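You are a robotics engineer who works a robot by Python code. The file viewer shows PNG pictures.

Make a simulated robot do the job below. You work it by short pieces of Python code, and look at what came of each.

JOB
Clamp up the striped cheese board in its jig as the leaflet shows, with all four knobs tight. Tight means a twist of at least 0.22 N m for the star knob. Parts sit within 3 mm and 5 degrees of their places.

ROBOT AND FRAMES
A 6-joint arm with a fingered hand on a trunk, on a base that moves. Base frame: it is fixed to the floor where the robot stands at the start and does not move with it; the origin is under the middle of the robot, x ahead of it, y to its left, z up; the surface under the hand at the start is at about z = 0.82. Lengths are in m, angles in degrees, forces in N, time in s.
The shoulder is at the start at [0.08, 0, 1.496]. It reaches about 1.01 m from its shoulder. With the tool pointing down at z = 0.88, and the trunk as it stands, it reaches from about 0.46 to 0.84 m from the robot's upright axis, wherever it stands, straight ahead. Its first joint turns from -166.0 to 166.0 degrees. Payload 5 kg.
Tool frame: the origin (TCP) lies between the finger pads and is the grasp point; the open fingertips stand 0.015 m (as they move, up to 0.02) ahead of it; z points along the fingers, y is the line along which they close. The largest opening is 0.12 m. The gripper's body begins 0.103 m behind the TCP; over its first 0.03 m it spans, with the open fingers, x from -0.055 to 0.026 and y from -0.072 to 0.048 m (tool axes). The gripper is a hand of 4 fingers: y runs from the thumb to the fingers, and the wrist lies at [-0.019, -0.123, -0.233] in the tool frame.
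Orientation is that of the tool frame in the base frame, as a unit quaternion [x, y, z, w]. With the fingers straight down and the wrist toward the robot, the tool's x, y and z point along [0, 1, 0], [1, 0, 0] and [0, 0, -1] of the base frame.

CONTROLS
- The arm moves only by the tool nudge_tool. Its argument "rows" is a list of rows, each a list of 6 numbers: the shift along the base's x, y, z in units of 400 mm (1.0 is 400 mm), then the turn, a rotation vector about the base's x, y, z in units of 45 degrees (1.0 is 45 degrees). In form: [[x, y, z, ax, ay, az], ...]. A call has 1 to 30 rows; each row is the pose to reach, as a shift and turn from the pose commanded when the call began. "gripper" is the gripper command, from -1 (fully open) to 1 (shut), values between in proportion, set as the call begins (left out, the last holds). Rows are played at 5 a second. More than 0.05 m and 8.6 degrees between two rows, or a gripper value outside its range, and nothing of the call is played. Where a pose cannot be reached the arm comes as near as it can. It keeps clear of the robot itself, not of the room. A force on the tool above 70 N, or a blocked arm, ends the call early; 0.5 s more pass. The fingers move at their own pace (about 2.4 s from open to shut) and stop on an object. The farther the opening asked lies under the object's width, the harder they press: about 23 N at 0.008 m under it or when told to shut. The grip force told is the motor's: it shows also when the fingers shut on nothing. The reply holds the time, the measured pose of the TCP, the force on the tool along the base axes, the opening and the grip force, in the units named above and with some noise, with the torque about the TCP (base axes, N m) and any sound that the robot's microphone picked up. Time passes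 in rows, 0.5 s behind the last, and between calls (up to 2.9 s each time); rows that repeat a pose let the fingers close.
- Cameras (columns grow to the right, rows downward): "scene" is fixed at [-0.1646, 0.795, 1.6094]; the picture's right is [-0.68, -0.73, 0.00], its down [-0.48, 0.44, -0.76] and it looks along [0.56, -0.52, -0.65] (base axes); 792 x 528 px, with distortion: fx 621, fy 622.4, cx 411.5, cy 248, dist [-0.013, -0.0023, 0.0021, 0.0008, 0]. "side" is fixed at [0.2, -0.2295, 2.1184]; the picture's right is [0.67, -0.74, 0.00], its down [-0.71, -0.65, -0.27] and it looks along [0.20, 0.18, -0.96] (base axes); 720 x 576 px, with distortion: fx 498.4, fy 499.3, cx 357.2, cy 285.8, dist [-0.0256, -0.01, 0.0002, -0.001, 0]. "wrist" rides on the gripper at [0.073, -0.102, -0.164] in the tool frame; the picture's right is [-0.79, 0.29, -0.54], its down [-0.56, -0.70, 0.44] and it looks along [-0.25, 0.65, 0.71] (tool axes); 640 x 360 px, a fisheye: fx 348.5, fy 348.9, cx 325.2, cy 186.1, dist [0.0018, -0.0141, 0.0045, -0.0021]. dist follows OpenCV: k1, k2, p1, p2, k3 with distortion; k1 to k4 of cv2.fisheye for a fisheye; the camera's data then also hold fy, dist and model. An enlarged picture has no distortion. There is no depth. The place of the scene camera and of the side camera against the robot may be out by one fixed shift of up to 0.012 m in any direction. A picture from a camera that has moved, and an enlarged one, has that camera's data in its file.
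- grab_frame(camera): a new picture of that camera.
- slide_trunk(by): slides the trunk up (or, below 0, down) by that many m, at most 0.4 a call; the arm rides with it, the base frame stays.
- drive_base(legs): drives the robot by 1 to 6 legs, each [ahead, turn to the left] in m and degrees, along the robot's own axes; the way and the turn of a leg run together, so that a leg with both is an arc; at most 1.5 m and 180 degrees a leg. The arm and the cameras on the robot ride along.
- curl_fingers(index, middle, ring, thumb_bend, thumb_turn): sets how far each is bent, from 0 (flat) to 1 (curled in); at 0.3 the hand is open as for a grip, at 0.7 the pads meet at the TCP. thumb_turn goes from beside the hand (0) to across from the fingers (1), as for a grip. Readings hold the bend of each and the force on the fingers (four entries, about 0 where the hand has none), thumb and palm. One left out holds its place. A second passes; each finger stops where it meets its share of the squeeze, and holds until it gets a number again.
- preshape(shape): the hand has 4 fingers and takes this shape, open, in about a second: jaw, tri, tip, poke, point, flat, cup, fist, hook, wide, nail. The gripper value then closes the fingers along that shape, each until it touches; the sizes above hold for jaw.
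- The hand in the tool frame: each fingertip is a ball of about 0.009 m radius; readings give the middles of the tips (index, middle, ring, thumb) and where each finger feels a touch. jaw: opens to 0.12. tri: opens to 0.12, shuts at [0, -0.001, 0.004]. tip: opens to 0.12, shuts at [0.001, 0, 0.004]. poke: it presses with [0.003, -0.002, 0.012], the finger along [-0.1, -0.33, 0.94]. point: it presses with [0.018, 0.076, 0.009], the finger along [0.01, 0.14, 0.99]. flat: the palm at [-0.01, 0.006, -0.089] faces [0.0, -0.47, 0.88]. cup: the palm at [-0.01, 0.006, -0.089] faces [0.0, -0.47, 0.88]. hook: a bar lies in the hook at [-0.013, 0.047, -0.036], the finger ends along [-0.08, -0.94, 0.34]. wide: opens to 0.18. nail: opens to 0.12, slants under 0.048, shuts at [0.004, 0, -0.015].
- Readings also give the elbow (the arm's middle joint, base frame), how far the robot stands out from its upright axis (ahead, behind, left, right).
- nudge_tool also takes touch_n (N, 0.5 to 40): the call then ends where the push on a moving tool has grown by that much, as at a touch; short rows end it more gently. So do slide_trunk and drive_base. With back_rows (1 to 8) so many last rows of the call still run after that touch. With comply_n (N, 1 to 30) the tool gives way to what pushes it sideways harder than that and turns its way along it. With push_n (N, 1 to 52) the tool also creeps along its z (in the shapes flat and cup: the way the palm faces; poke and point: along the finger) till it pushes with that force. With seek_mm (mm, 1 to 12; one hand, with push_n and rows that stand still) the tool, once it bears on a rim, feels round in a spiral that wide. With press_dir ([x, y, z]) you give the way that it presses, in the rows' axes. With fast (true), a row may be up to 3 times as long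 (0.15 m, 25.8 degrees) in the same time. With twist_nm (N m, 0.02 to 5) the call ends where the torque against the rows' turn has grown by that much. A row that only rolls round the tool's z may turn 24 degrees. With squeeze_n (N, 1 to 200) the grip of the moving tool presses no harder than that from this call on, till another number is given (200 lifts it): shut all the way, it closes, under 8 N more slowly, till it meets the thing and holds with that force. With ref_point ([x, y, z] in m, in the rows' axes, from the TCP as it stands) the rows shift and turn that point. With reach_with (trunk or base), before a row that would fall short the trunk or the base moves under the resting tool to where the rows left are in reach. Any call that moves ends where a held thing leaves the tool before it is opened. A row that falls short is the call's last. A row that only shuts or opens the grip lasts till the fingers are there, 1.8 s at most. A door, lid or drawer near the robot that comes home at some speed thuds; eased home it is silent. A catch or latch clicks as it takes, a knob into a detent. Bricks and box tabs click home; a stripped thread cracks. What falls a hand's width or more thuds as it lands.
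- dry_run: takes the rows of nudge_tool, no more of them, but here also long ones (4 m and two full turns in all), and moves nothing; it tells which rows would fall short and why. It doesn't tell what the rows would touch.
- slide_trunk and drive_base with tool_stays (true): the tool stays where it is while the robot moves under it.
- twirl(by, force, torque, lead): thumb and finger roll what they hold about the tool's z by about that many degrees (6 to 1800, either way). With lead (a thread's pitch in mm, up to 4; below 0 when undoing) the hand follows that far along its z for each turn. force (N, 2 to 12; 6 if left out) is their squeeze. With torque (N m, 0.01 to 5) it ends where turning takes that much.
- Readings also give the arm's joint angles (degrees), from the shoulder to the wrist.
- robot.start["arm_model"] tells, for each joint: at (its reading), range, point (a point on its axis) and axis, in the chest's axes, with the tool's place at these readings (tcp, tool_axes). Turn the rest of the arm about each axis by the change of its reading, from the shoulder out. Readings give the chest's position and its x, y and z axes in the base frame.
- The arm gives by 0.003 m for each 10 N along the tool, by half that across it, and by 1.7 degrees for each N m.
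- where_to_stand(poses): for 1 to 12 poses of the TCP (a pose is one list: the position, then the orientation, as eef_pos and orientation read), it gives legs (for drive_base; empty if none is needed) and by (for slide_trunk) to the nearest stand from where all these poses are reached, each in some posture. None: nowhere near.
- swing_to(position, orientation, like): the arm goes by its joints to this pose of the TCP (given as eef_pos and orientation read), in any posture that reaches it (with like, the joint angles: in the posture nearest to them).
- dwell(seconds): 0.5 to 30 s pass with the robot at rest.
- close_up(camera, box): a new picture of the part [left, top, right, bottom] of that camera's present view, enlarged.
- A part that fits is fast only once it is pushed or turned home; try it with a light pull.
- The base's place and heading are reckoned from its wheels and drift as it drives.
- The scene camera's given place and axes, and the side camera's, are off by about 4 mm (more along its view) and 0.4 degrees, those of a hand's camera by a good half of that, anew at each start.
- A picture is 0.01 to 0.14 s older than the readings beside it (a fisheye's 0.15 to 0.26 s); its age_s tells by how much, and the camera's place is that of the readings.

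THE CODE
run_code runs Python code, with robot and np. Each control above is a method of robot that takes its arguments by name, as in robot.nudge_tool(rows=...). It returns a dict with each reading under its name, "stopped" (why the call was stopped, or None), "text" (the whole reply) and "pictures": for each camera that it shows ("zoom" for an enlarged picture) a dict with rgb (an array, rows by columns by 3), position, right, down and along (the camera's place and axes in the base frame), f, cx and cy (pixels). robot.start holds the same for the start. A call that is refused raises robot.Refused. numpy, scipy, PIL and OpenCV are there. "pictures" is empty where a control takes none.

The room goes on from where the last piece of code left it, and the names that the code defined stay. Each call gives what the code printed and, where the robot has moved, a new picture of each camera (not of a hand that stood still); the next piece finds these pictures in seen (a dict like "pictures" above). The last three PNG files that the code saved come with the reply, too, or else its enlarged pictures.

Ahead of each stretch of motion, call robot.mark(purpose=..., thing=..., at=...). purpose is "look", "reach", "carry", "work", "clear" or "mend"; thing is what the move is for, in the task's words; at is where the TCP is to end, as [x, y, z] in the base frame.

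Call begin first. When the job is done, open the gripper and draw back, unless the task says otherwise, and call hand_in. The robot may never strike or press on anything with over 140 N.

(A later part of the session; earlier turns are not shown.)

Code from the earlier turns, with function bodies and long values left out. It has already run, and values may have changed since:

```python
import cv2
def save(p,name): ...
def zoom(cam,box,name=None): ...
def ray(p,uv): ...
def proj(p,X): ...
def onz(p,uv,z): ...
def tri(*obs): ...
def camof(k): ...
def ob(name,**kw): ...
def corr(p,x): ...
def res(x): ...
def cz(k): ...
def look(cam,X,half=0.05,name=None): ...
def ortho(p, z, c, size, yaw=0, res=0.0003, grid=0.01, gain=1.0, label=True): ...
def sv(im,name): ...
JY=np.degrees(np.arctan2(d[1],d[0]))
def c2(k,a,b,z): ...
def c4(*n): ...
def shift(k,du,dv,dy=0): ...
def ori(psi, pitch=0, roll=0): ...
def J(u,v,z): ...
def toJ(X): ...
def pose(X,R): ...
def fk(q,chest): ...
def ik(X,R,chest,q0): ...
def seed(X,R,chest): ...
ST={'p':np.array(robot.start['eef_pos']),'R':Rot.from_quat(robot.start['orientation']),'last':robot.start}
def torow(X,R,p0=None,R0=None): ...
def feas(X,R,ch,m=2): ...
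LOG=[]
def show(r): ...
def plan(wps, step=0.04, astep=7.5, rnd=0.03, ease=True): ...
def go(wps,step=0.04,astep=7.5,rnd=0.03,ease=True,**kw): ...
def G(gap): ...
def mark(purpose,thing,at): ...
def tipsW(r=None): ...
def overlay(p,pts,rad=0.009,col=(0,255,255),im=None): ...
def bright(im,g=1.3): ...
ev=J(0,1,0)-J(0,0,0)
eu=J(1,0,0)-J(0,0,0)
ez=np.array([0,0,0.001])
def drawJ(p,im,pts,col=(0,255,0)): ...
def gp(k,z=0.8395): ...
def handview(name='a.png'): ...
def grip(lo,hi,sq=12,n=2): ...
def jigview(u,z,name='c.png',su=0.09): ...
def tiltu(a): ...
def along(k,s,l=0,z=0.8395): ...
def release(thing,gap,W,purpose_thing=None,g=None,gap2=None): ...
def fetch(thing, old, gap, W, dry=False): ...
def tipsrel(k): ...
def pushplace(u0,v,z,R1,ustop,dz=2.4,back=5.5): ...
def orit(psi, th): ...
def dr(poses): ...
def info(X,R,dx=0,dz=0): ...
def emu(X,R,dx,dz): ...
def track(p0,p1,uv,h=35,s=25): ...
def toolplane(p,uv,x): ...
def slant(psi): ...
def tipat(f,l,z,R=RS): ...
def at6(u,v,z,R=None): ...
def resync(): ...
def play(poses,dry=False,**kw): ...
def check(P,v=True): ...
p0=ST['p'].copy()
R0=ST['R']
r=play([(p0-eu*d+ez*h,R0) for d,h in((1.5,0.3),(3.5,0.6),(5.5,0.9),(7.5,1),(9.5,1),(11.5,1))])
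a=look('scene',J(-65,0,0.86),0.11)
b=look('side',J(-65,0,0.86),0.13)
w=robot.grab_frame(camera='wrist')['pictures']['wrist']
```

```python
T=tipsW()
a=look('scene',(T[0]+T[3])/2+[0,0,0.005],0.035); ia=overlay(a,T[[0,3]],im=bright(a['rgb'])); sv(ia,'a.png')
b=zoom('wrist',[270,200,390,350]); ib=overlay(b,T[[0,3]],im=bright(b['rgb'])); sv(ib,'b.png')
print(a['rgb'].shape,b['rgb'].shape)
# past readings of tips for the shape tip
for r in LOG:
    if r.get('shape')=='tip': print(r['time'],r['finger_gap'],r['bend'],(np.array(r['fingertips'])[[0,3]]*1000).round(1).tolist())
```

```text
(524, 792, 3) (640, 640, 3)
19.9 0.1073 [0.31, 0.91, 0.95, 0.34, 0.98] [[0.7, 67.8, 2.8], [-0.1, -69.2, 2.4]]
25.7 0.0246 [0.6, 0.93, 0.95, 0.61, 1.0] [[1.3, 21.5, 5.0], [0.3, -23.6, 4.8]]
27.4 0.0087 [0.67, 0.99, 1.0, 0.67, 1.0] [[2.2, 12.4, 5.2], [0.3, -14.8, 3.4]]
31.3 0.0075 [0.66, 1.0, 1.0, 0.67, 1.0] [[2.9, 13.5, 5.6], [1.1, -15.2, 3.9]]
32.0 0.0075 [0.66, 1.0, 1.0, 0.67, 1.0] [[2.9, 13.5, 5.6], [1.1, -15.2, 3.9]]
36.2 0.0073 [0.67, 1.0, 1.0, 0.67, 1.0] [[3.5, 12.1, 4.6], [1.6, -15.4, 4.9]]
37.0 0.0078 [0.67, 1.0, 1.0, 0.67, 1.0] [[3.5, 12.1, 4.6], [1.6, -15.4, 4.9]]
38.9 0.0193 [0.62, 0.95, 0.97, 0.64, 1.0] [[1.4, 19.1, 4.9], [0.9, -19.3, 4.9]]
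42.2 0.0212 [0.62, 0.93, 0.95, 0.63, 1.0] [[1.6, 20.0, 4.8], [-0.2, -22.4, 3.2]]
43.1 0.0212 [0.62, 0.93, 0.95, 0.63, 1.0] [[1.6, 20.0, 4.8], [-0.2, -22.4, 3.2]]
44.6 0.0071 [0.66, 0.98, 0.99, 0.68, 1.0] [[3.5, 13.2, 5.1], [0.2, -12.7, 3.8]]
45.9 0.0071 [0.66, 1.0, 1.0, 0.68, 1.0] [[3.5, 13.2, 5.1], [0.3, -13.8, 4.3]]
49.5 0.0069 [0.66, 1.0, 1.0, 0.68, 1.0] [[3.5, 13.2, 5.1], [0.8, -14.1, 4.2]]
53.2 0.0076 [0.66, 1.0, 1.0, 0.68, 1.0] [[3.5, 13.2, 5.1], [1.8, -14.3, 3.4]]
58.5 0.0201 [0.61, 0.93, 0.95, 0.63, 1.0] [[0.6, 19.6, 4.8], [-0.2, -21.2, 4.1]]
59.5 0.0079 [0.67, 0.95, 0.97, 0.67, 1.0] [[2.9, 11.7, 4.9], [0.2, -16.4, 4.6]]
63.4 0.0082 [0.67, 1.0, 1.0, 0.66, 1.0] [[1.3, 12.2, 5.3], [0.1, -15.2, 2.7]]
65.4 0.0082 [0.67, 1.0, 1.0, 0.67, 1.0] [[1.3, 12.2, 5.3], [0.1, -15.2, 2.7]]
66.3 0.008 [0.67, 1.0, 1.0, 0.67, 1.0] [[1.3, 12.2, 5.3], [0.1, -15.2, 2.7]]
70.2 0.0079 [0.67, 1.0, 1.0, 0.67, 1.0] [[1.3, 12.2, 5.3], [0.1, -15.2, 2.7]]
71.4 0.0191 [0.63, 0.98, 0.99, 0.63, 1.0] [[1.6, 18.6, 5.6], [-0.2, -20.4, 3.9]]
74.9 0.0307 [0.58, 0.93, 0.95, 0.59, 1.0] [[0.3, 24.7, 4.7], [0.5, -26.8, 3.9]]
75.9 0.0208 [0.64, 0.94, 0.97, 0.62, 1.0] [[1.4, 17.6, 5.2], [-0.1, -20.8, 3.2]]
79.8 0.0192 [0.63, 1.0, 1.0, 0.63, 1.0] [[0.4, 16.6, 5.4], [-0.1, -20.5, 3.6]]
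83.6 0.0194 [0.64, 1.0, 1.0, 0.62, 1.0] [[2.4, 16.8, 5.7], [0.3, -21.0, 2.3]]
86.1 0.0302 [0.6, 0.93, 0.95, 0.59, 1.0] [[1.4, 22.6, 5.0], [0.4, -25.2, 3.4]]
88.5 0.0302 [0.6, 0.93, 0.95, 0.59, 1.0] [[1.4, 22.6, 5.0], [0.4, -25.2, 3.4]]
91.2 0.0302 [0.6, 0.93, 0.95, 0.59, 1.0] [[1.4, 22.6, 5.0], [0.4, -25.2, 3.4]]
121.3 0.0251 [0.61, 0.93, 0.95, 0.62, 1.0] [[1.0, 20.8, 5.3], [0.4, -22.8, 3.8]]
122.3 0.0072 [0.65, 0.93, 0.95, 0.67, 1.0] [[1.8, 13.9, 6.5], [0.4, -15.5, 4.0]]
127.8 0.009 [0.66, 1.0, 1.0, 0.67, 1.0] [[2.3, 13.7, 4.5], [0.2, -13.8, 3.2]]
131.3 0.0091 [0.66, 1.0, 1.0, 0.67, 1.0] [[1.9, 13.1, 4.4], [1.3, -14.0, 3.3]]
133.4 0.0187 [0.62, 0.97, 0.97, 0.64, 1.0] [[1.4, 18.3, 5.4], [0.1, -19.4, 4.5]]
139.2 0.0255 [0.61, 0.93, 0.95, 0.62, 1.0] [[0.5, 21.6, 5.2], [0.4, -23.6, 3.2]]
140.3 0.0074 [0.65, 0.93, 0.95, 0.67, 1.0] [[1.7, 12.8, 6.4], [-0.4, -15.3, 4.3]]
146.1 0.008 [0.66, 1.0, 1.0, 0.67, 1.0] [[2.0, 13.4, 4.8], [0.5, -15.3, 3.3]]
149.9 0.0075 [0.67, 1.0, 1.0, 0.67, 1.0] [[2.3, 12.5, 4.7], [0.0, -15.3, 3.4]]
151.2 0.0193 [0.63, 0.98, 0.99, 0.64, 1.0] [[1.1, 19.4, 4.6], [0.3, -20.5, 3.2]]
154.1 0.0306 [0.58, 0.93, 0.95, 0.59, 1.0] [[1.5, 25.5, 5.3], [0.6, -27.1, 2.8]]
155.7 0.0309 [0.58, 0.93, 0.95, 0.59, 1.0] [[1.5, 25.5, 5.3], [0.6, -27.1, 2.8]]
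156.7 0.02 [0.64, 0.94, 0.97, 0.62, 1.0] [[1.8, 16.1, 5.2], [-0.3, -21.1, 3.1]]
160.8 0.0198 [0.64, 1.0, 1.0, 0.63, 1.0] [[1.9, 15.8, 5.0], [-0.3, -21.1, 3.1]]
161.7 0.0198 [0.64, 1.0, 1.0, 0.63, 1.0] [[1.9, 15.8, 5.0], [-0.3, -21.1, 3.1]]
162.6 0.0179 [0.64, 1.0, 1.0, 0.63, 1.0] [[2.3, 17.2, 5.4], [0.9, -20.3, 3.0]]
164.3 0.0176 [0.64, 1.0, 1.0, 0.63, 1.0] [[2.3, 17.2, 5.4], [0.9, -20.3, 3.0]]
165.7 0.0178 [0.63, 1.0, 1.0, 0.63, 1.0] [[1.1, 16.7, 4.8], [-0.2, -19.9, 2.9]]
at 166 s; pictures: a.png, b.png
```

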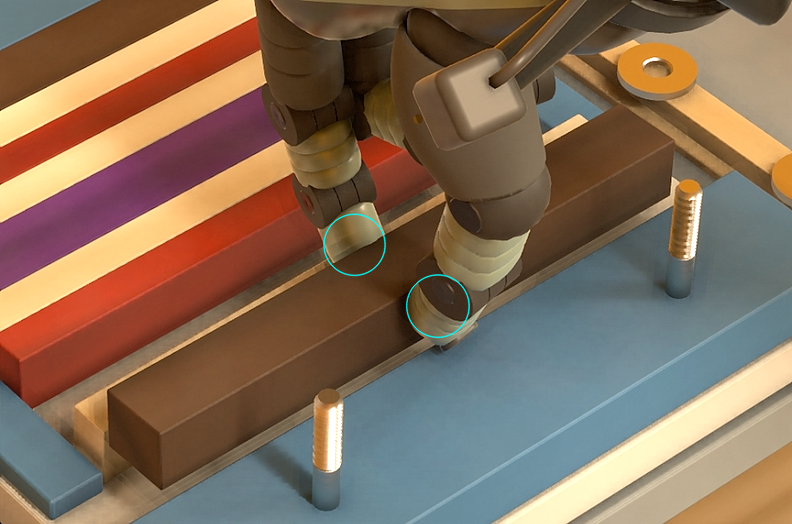

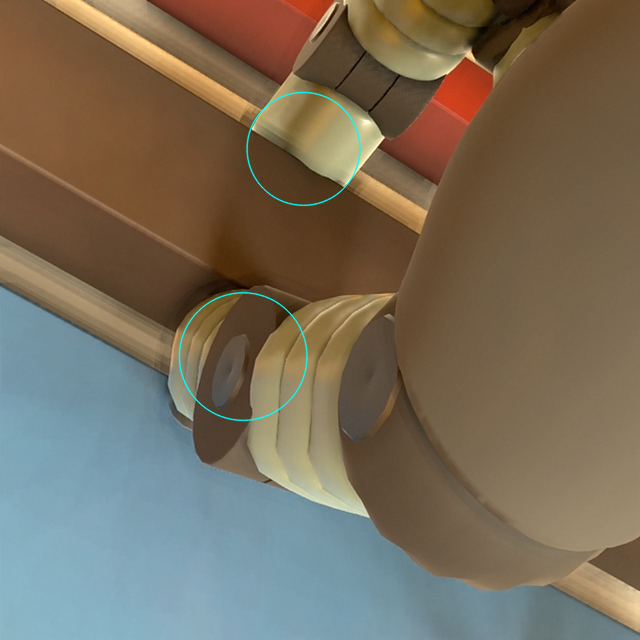

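```python
p=ST['p']+ez*3.0-eu*0.7
mark('carry','last dark strip',p)
r=play([(p,ST['R'])]*2,squeeze_n=3)
print(toJ(tipsW()[[0,3]]),tipsW()[[0,3],2])
if abs(r['contact_force'][2])<1.6 and r['finger_gap']>0.015:
    r=robot.curl_fingers(index=0.12,thumb_bend=0.61);show(r)
    print(toJ(tipsW()[[0,3]]),tipsW()[[0,3],2],r['bend'])
a=look('scene',J(-65,0,0.86),0.11); sv(bright(a['rgb']),'a.png')
b=look('side',J(-65,0,0.86),0.13); sv(bright(b['rgb']),'b.png')
jigview(-62,0.859)
```

```text
t 166.6 stop: None pos [0.378  0.2089 0.8764] dcmd [ 1.1  0.5 -4.1] [-0.3  0.2  1.4] F [0.6, -0.1, 0.0] T [0.0, 0.04, 0.02] gap 0.0177 grip 3.8 ff [3.9, 0.1, 0.0, 0.1, 3.8, 0.0]
    {'touch': [[0.0007, 0.0107, 0.0053], None, None, [0.0016, -0.0132, 0.004]], "joints allow a turn about the tool's z of": [30.0, -100.0]}
[[-56.8174   3.4359]
 [-95.7593   2.2588]] [0.8705 0.8735]
t 167.9 stop: None pos [0.3781 0.2088 0.8767] dcmd [ 1.2  0.4 -3.8] [-0.3  0.2  1.4] F [0.5, -0.9, 0.1] T [0.02, -0.01, 0.01] gap 0.0374 grip 0.1 ff [0.0, 0.0, 0.0, 0.1, 0.1, 0.0]
    {'mean force': [-0.04, 0.18, -0.11]}
[[-47.3496   1.968 ]
 [-99.3558   2.0732]] [0.8693 0.8741] [0.55, 0.99, 1.0, 0.6, 1.0]
at 168 s; pictures: scene, wrist, side, a.png, b.png, c.png
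```

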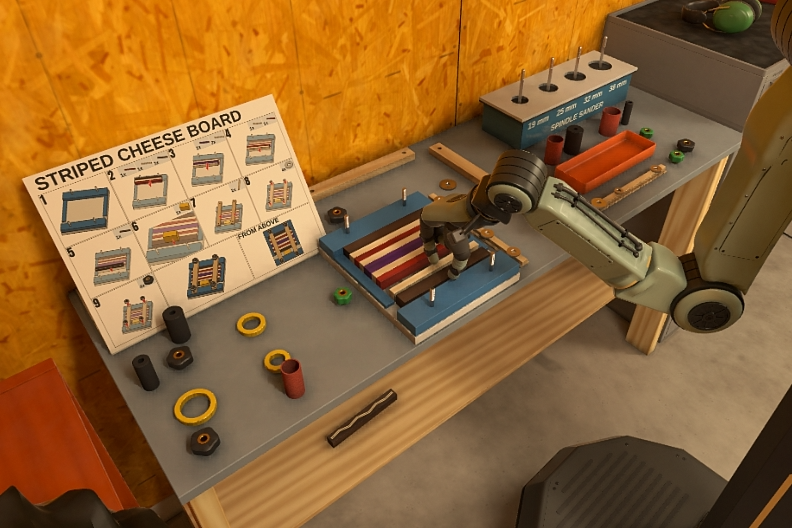

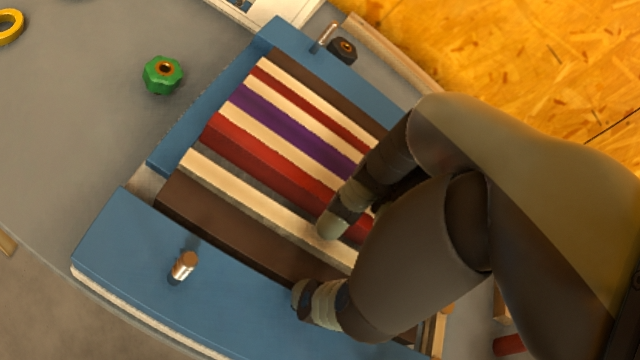

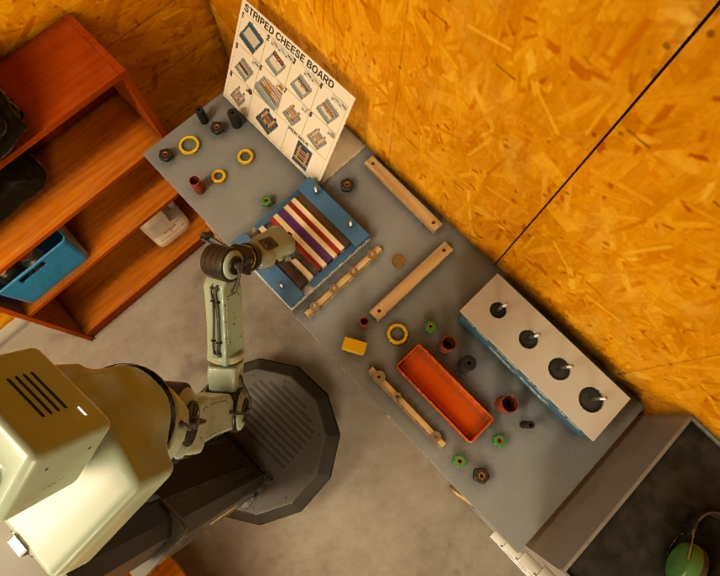

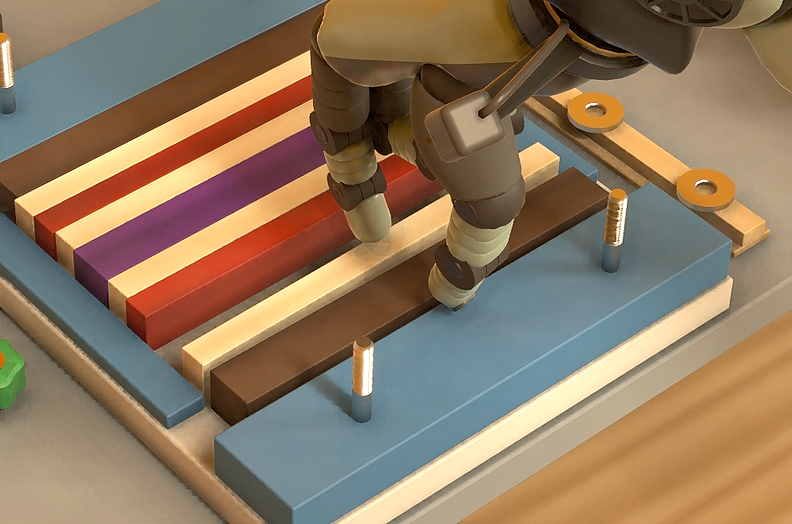

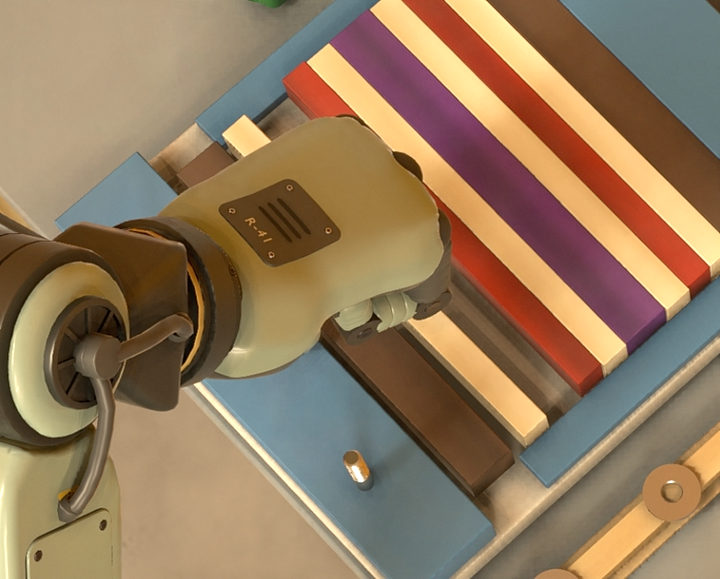

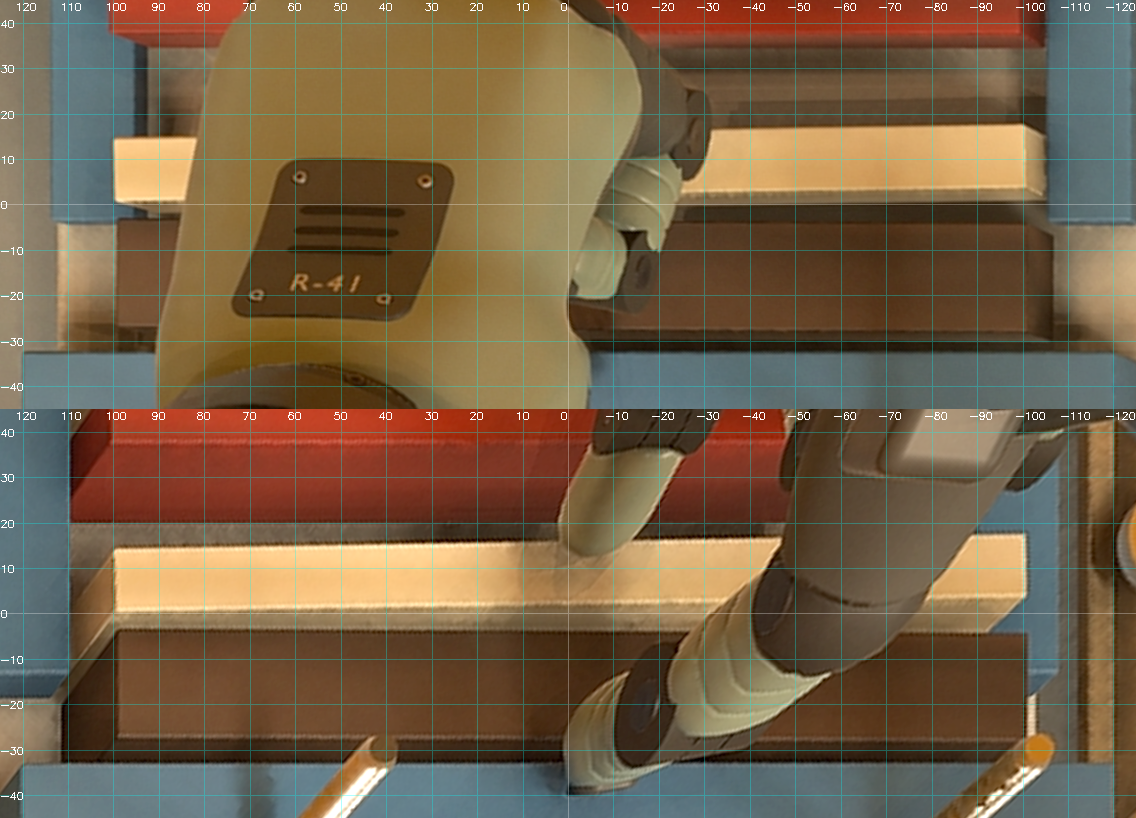

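```python
r=robot.grab_frame(camera='wrist');print(r['text'][:1200])
print([k for k in r])
b=zoom('wrist',[270,190,390,340]); sv(bright(b['rgb']),'b.png')
a=look('scene',J(-70,2,0.868),0.035); sv(bright(a['rgb']),'a.png')
```

```text
taken
['stopped', 'text', 'taken', 'pictures']
at 168 s; pictures: b.png, a.png
```

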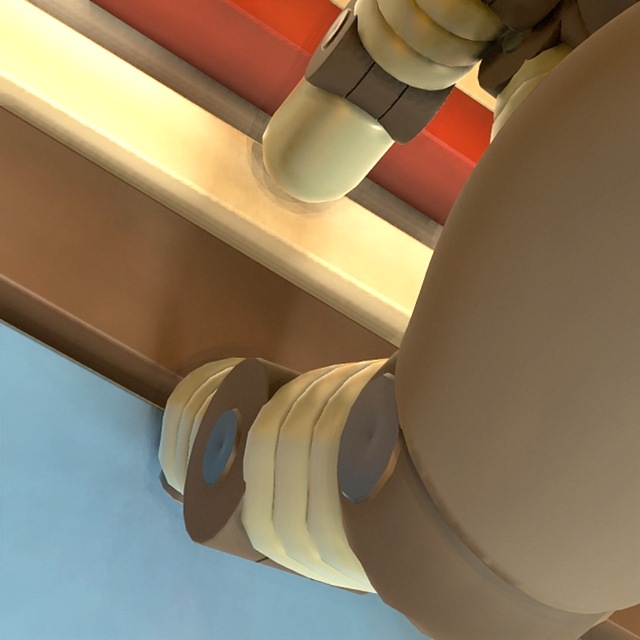

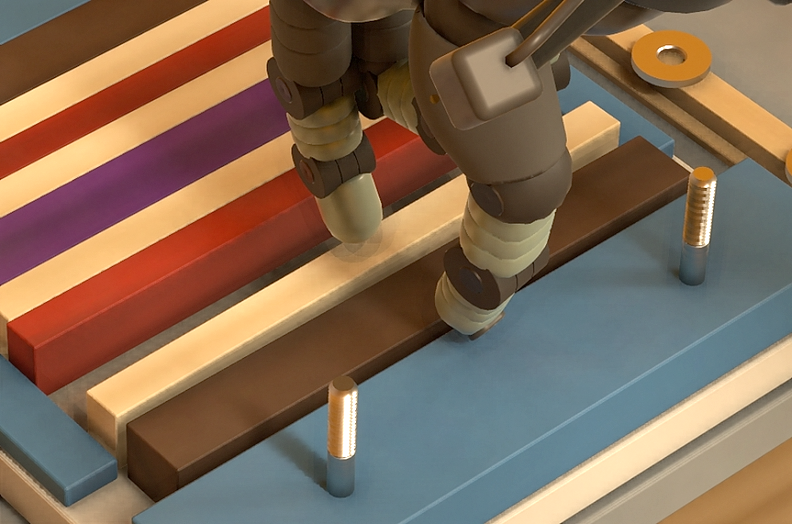

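```python
resync()
th=np.array(ST['last']['fingertips'][3])
R1=orit(JY,4)
p=J(-92.3,1.5,0.8745)-R1.apply(th)
mark('reach','last dark strip',p)
r=go([(p,R1)],step=0.005,astep=3,squeeze_n=12)
print(toJ(tipsW()[[0,3]]),tipsW()[[0,3],2],r['bend'])
if r['bend'][0]>0.25:
    r=robot.curl_fingers(index=0.12);show(r)
    print(toJ(tipsW()[[0,3]]),tipsW()[[0,3],2],r['bend'])
a=look('scene',J(-65,0,0.86),0.09); sv(bright(a['rgb']),'a.png')
```

```text
t 169.0 stop: None pos [0.3841 0.2089 0.8802] dcmd [-0.8  0.5  1.3] [-0.1  0.  -0.4] F [-0.8, -0.1, 0.5] T [0.0, -0.02, -0.01] gap 0.0605 grip 0.1 ff [0.0, 0.0, 0.0, 0.0, 0.0, 0.0]
    {"joints allow a turn about the tool's z of": [40.0, -110.0]}
[[-17.7743  10.8499]
 [-93.1369   2.1014]] [0.877  0.8758] [0.41, 0.99, 1.0, 0.6, 1.0]
t 170.3 stop: None pos [0.3841 0.2089 0.8801] dcmd [-0.8  0.5  1.2] [-0.1  0.  -0.4] F [-0.3, 0.6, -0.4] T [-0.01, 0.03, 0.01] gap 0.0895 grip 0.1 ff [0.0, 0.0, 0.0, 0.0, 0.0, 0.0]
    {'mean force': [0.1, -0.18, 0.07]}
[[ 11.6248  11.1507]
 [-91.9351   1.7925]] [0.8881 0.8757] [0.25, 0.99, 1.0, 0.49, 1.0]
at 170 s; pictures: scene, wrist, side, a.png
```

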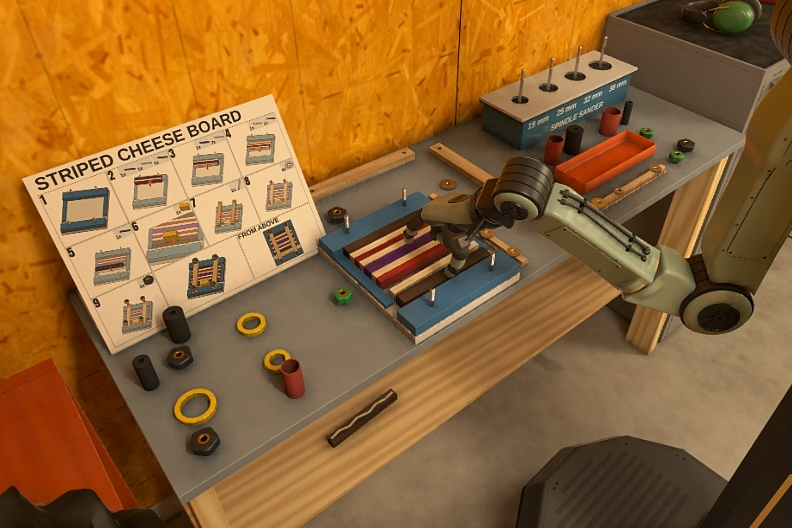

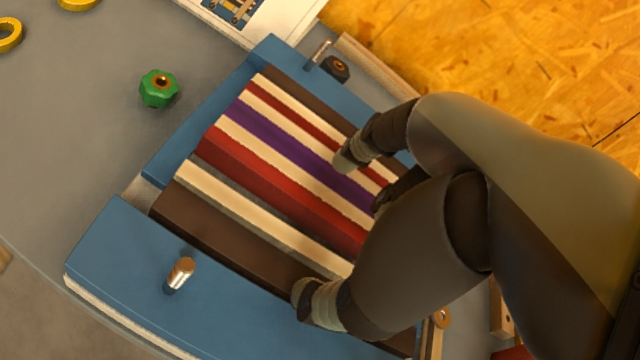

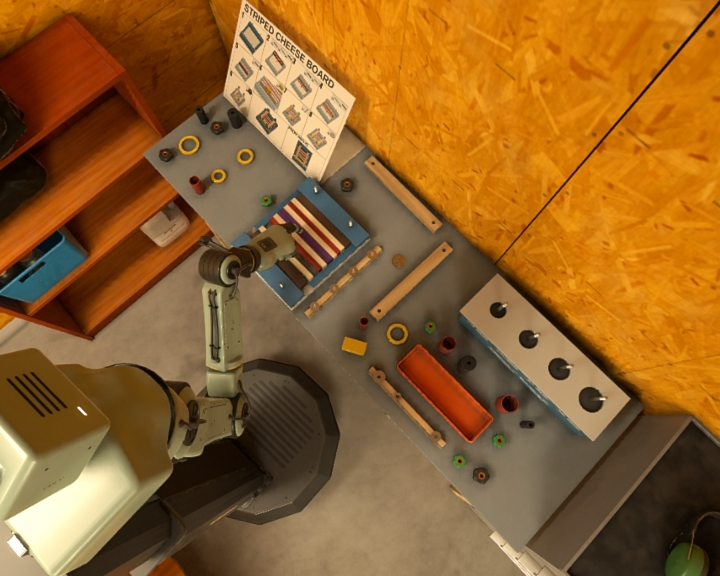

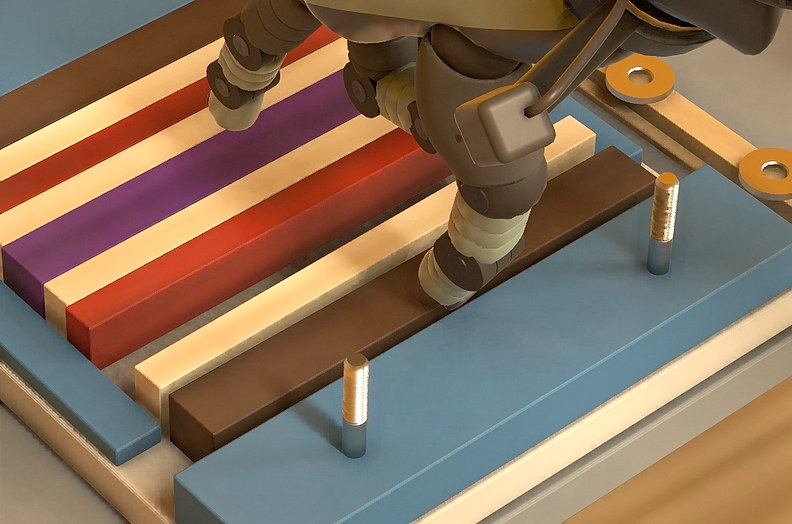

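```python
p0=ST['p'].copy()
mark('work','last dark strip',p0-ez*9)
P=[(p0-ez*d,ST['R']) for d in (3,5.5,7,8.2,9.4,10.6,11.8,13)]
r=play(P,touch_n=2.5)
print(toJ(tipsW()[[0,3]]),tipsW()[[0,3],2],r['bend'])
a=look('scene',J(-85,0,0.862),0.04); sv(overlay(a,tipsW()[[3]],im=bright(a['rgb'])),'a.png')
b=zoom('wrist',[250,230,380,360]); sv(bright(b['rgb']),'b.png')
```

```text
t 171.7 stop: stopped in row 5: the force on the tool changed by as much as was asked; the commanded pose now lies on the row's line, as far along as the tool got pos [0.3845 0.2088 0.8746] dcmd [0. 0. 0.] [-0.1  0.  -0.4] F [1.7, 0.2, 0.4] T [0.01, 0.02, -0.03] gap 0.1021 grip 0.5 ff [0.0, 0.0, 0.0, 0.1, 0.9, 0.0]
    {'touch': [None, None, None, [0.0051, -0.0261, 0.0129]], "joints allow a turn about the tool's z of": [40.0, -110.0], 'stopped in row 5': "the force on the tool changed by as much as was asked; the commanded pose now lies on the row's line, as far along as the tool got"}
[[ 24.3924  12.1992]
 [-90.9341   1.2172]] [0.8895 0.8703] [0.15, 0.99, 1.0, 0.51, 1.0]
at 172 s; pictures: scene, wrist, side, a.png, b.png
```

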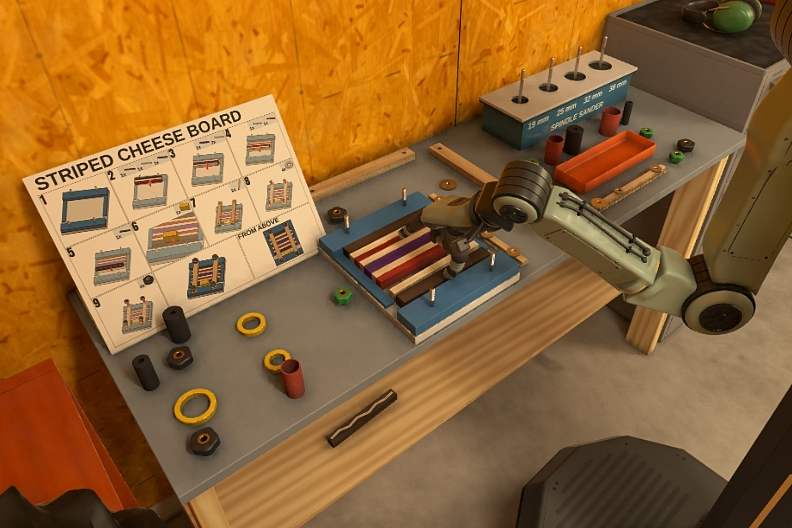

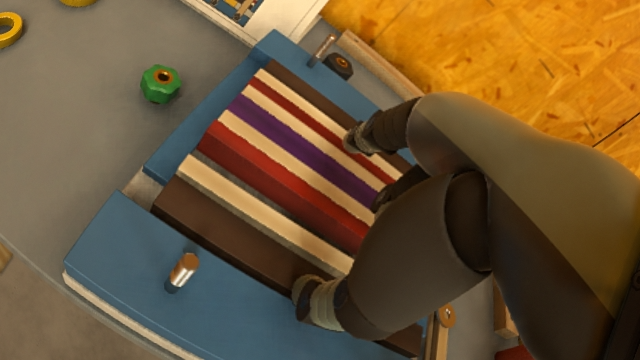

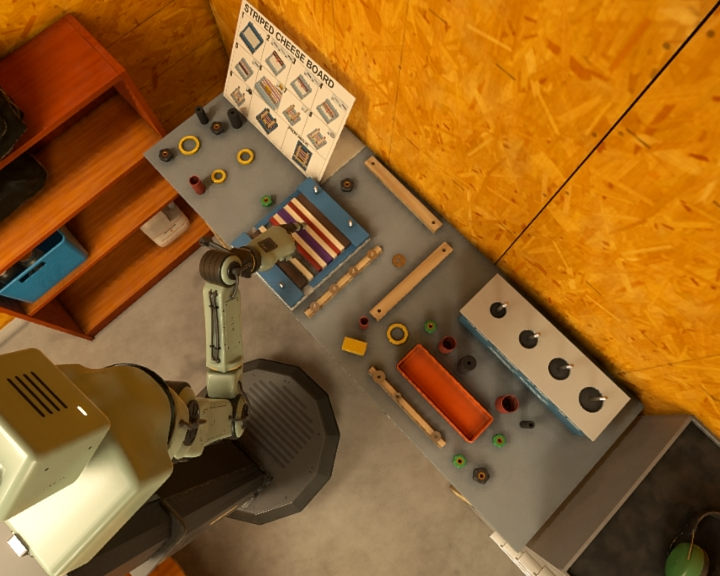

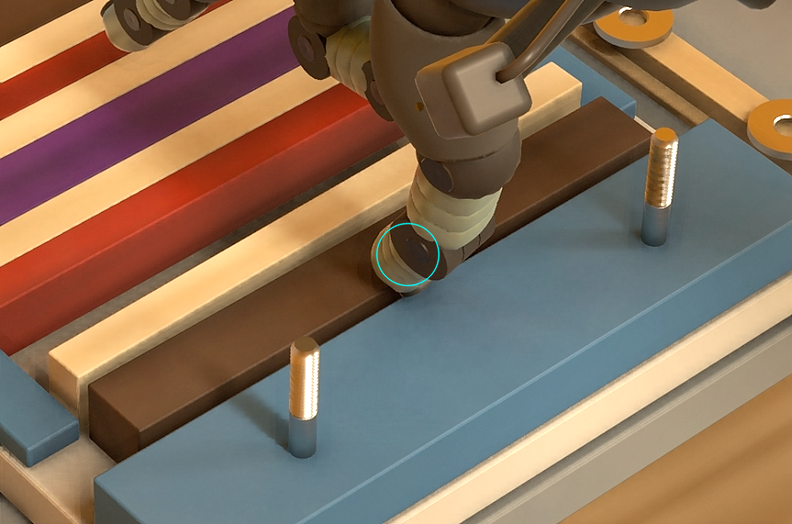

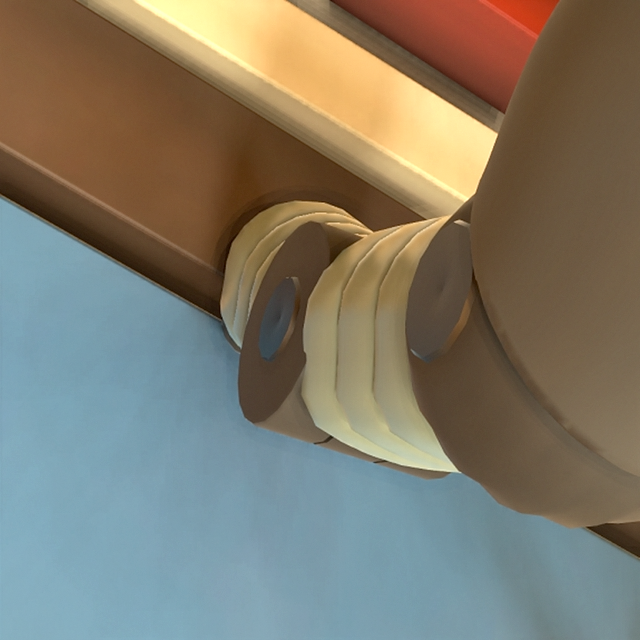

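```python
resync();p0=ST['p'].copy();R1=ST['R']
mark('work','last dark strip',p0+eu*10-ez*5)
P=[(p0+eu*a-ez*d,R1) for a,d in ((0.3,1.2),(0.9,2.4),(2,3.4),(3.5,4.2),(5.5,4.8),(8,5.2),(10,5.5))]
r=play(P,touch_n=6)
print(toJ(tipsW()[[0,3]]),tipsW()[[0,3],2],r['bend'])
a=look('scene',J(-75,0,0.862),0.09); sv(overlay(a,tipsW()[[3]],im=bright(a['rgb'])),'a.png')
b=zoom('wrist',[250,230,380,360]); sv(bright(b['rgb']),'b.png')
jigview(-62,0.859)
```

```text
t 173.3 stop: stopped in row 5: the force on the tool changed by as much as was asked; the commanded pose now lies on the row's line, as far along as the tool got pos [0.3867 0.2091 0.8742] dcmd [0. 0. 0.] [0.1 0.1 0. ] F [-0.5, 0.5, 3.2] T [0.01, 0.05, 0.01] gap 0.1085 grip 1.3 ff [0.1, 0.0, 0.1, 0.0, 2.8, 0.1]
    {'touch': [None, None, None, [0.0018, -0.024, 0.0134]], "joints allow a turn about the tool's z of": [40.0, -110.0], 'stopped in row 5': "the force on the tool changed by as much as was asked; the commanded pose now lies on the row's line, as far along as the tool got"}
[[ 31.6496  13.8045]
 [-89.4619   3.1847]] [0.8942 0.8699] [0.11, 0.99, 1.0, 0.6, 1.0]
at 173 s; pictures: scene, wrist, side, a.png, b.png, c.png
```

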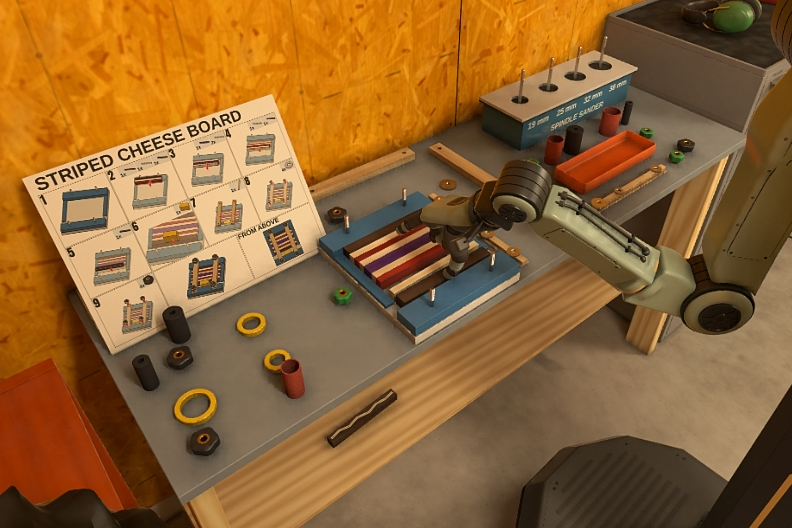

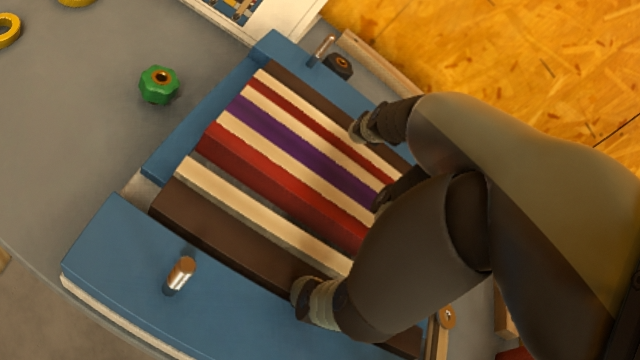

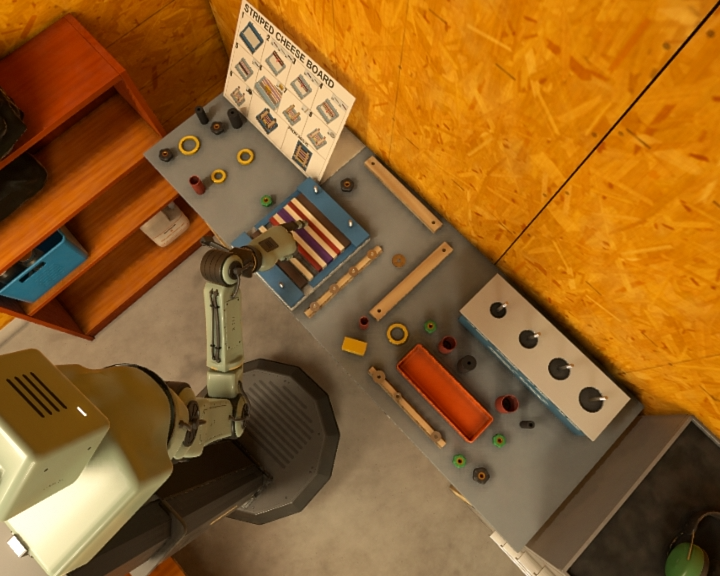

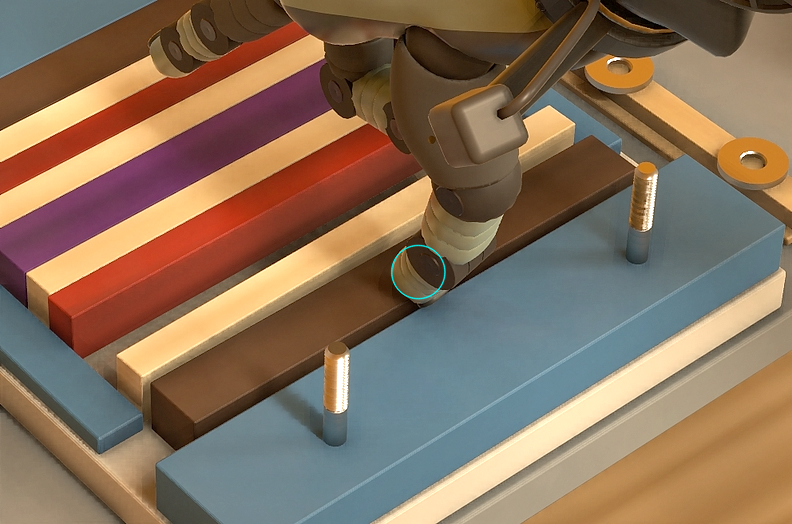

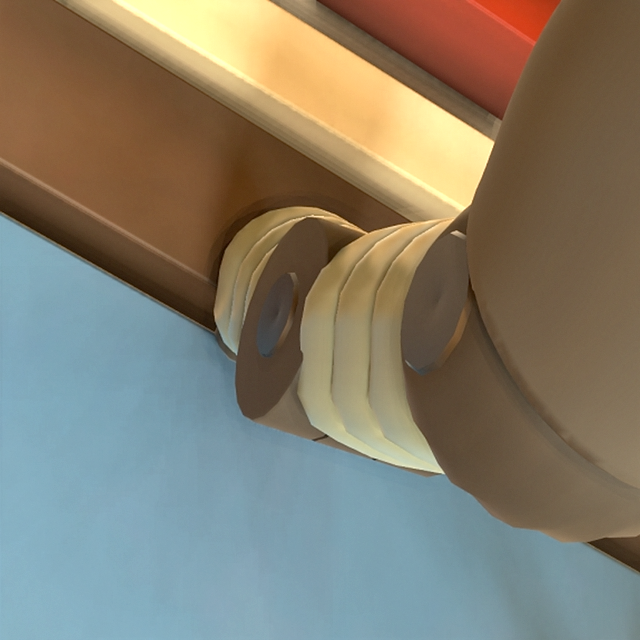

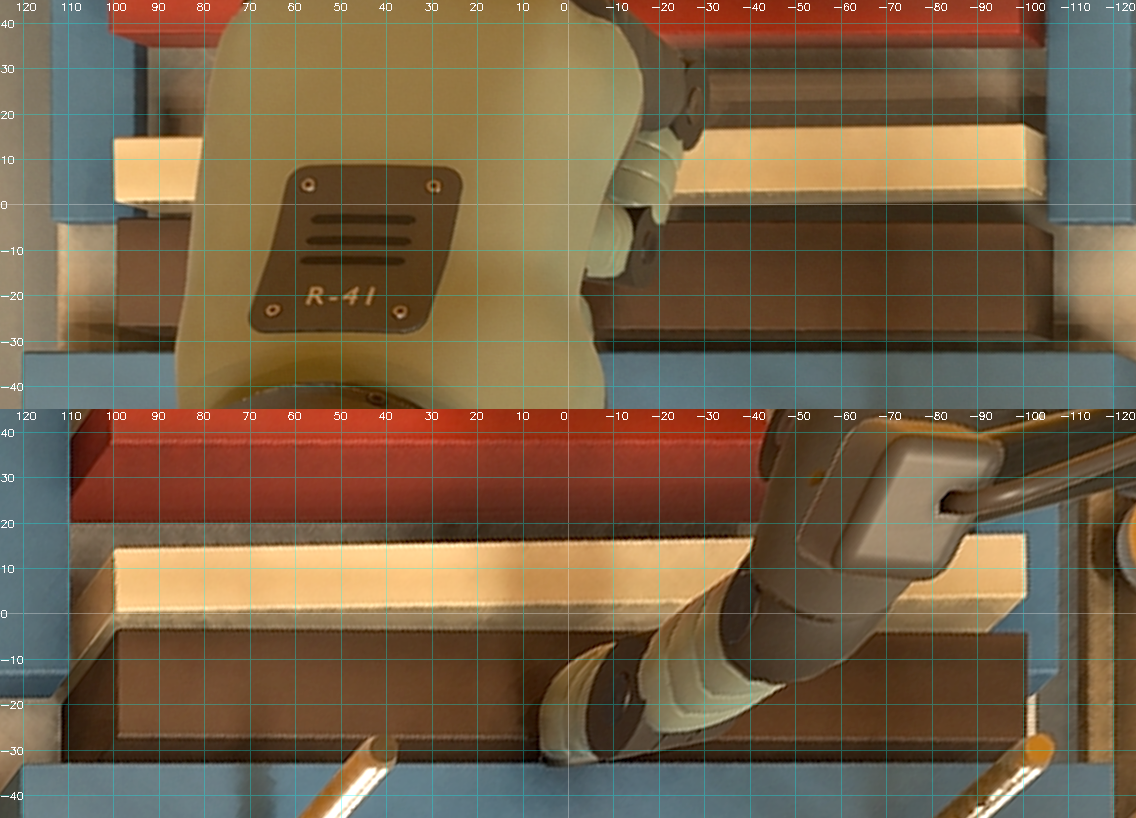

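```python
resync();p0=ST['p'].copy();R1=ST['R']
mark('work','last dark strip',p0+eu*12)
P=[(p0+eu*a,R1) for a in (1.5,3.5,6,9,12)]
r=play(P,push_n=3.5,press_dir=[0,0,-1]);resync()
print(toJ(tipsW()[[0,3]]),tipsW()[[0,3],2],r['bend'])
b=zoom('wrist',[250,230,380,360]); sv(bright(b['rgb']),'b.png')
jigview(-62,0.859)
```

```text
t 174.8 stop: None pos [0.398  0.2078 0.875 ] dcmd [0. 0. 0.] [-0.1  0.2 -0. ] F [-2.9, 1.2, 5.4] T [0.06, 0.18, -0.07] gap 0.1098 grip 4.0 ff [0.1, 0.1, 0.1, 0.1, 7.6, 0.0]
    {'touch': [None, None, None, [-0.0012, -0.0275, 0.013]], "joints allow a turn about the tool's z of": [40.0, -110.0]}
[[ 40.5573  12.9628]
 [-81.2101   3.4181]] [0.8935 0.8707] [0.12, 0.99, 1.0, 0.59, 1.0]
at 175 s; pictures: scene, wrist, side, b.png, c.png
```

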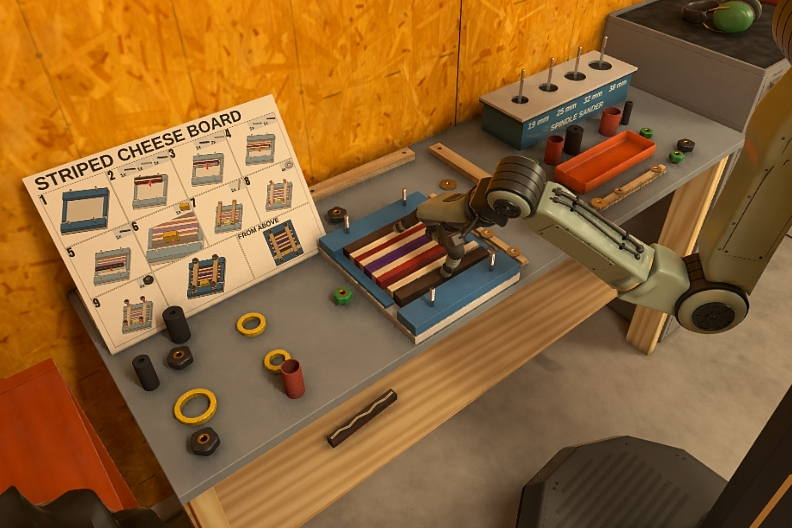

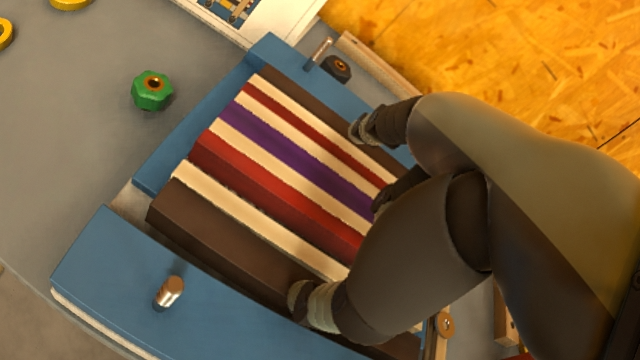

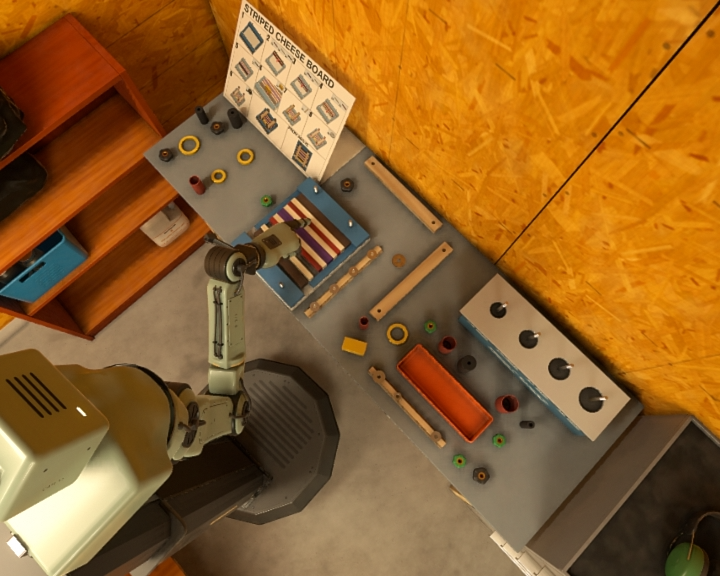

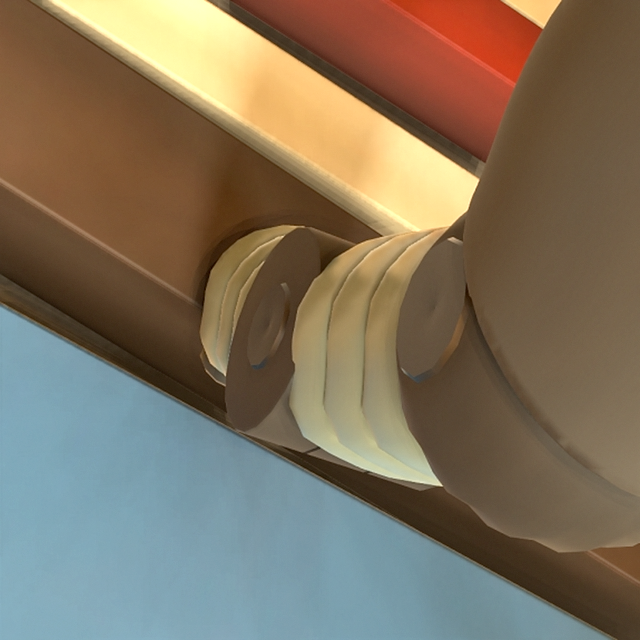

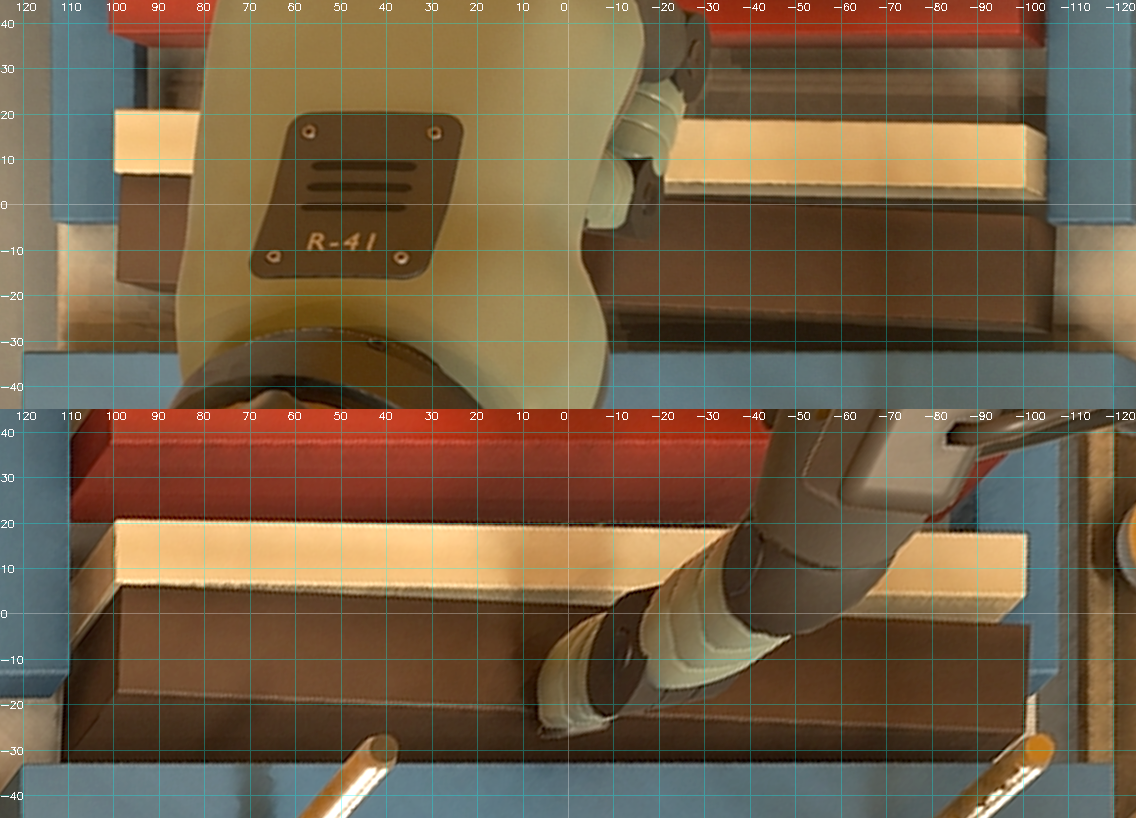

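```python
resync();p0=ST['p'].copy();R1=ST['R']
mark('work','last dark strip',p0+eu*4+ev*4)
P=[(p0+eu*a+ev*b,R1) for a,b in ((-1,1.2),(-1.5,2.6),(-1,3.8),(1,4),(4,4))]
r=play(P,push_n=4,press_dir=[0,0,-1]);resync()
print(toJ(tipsW()[[0,3]]),tipsW()[[0,3],2],r['bend'])
jigview(-62,0.859)
```

```text
t 176.3 stop: None pos [0.4016 0.212  0.8743] dcmd [0. 0. 0.] [ 0.1 -0.1  0. ] F [-1.1, -1.3, 4.0] T [-0.02, 0.11, -0.01] gap 0.1117 grip 2.0 ff [0.0, 0.0, 0.0, 0.1, 3.7, 0.1]
    {'touch': [None, None, None, [-0.0014, -0.0265, 0.0137]], "joints allow a turn about the tool's z of": [40.0, -110.0]}
[[ 47.0087  17.3655]
 [-76.6352   6.4618]] [0.8948 0.8702] [0.1, 0.99, 1.0, 0.6, 1.0]
at 176 s; pictures: scene, wrist, side, c.png
```

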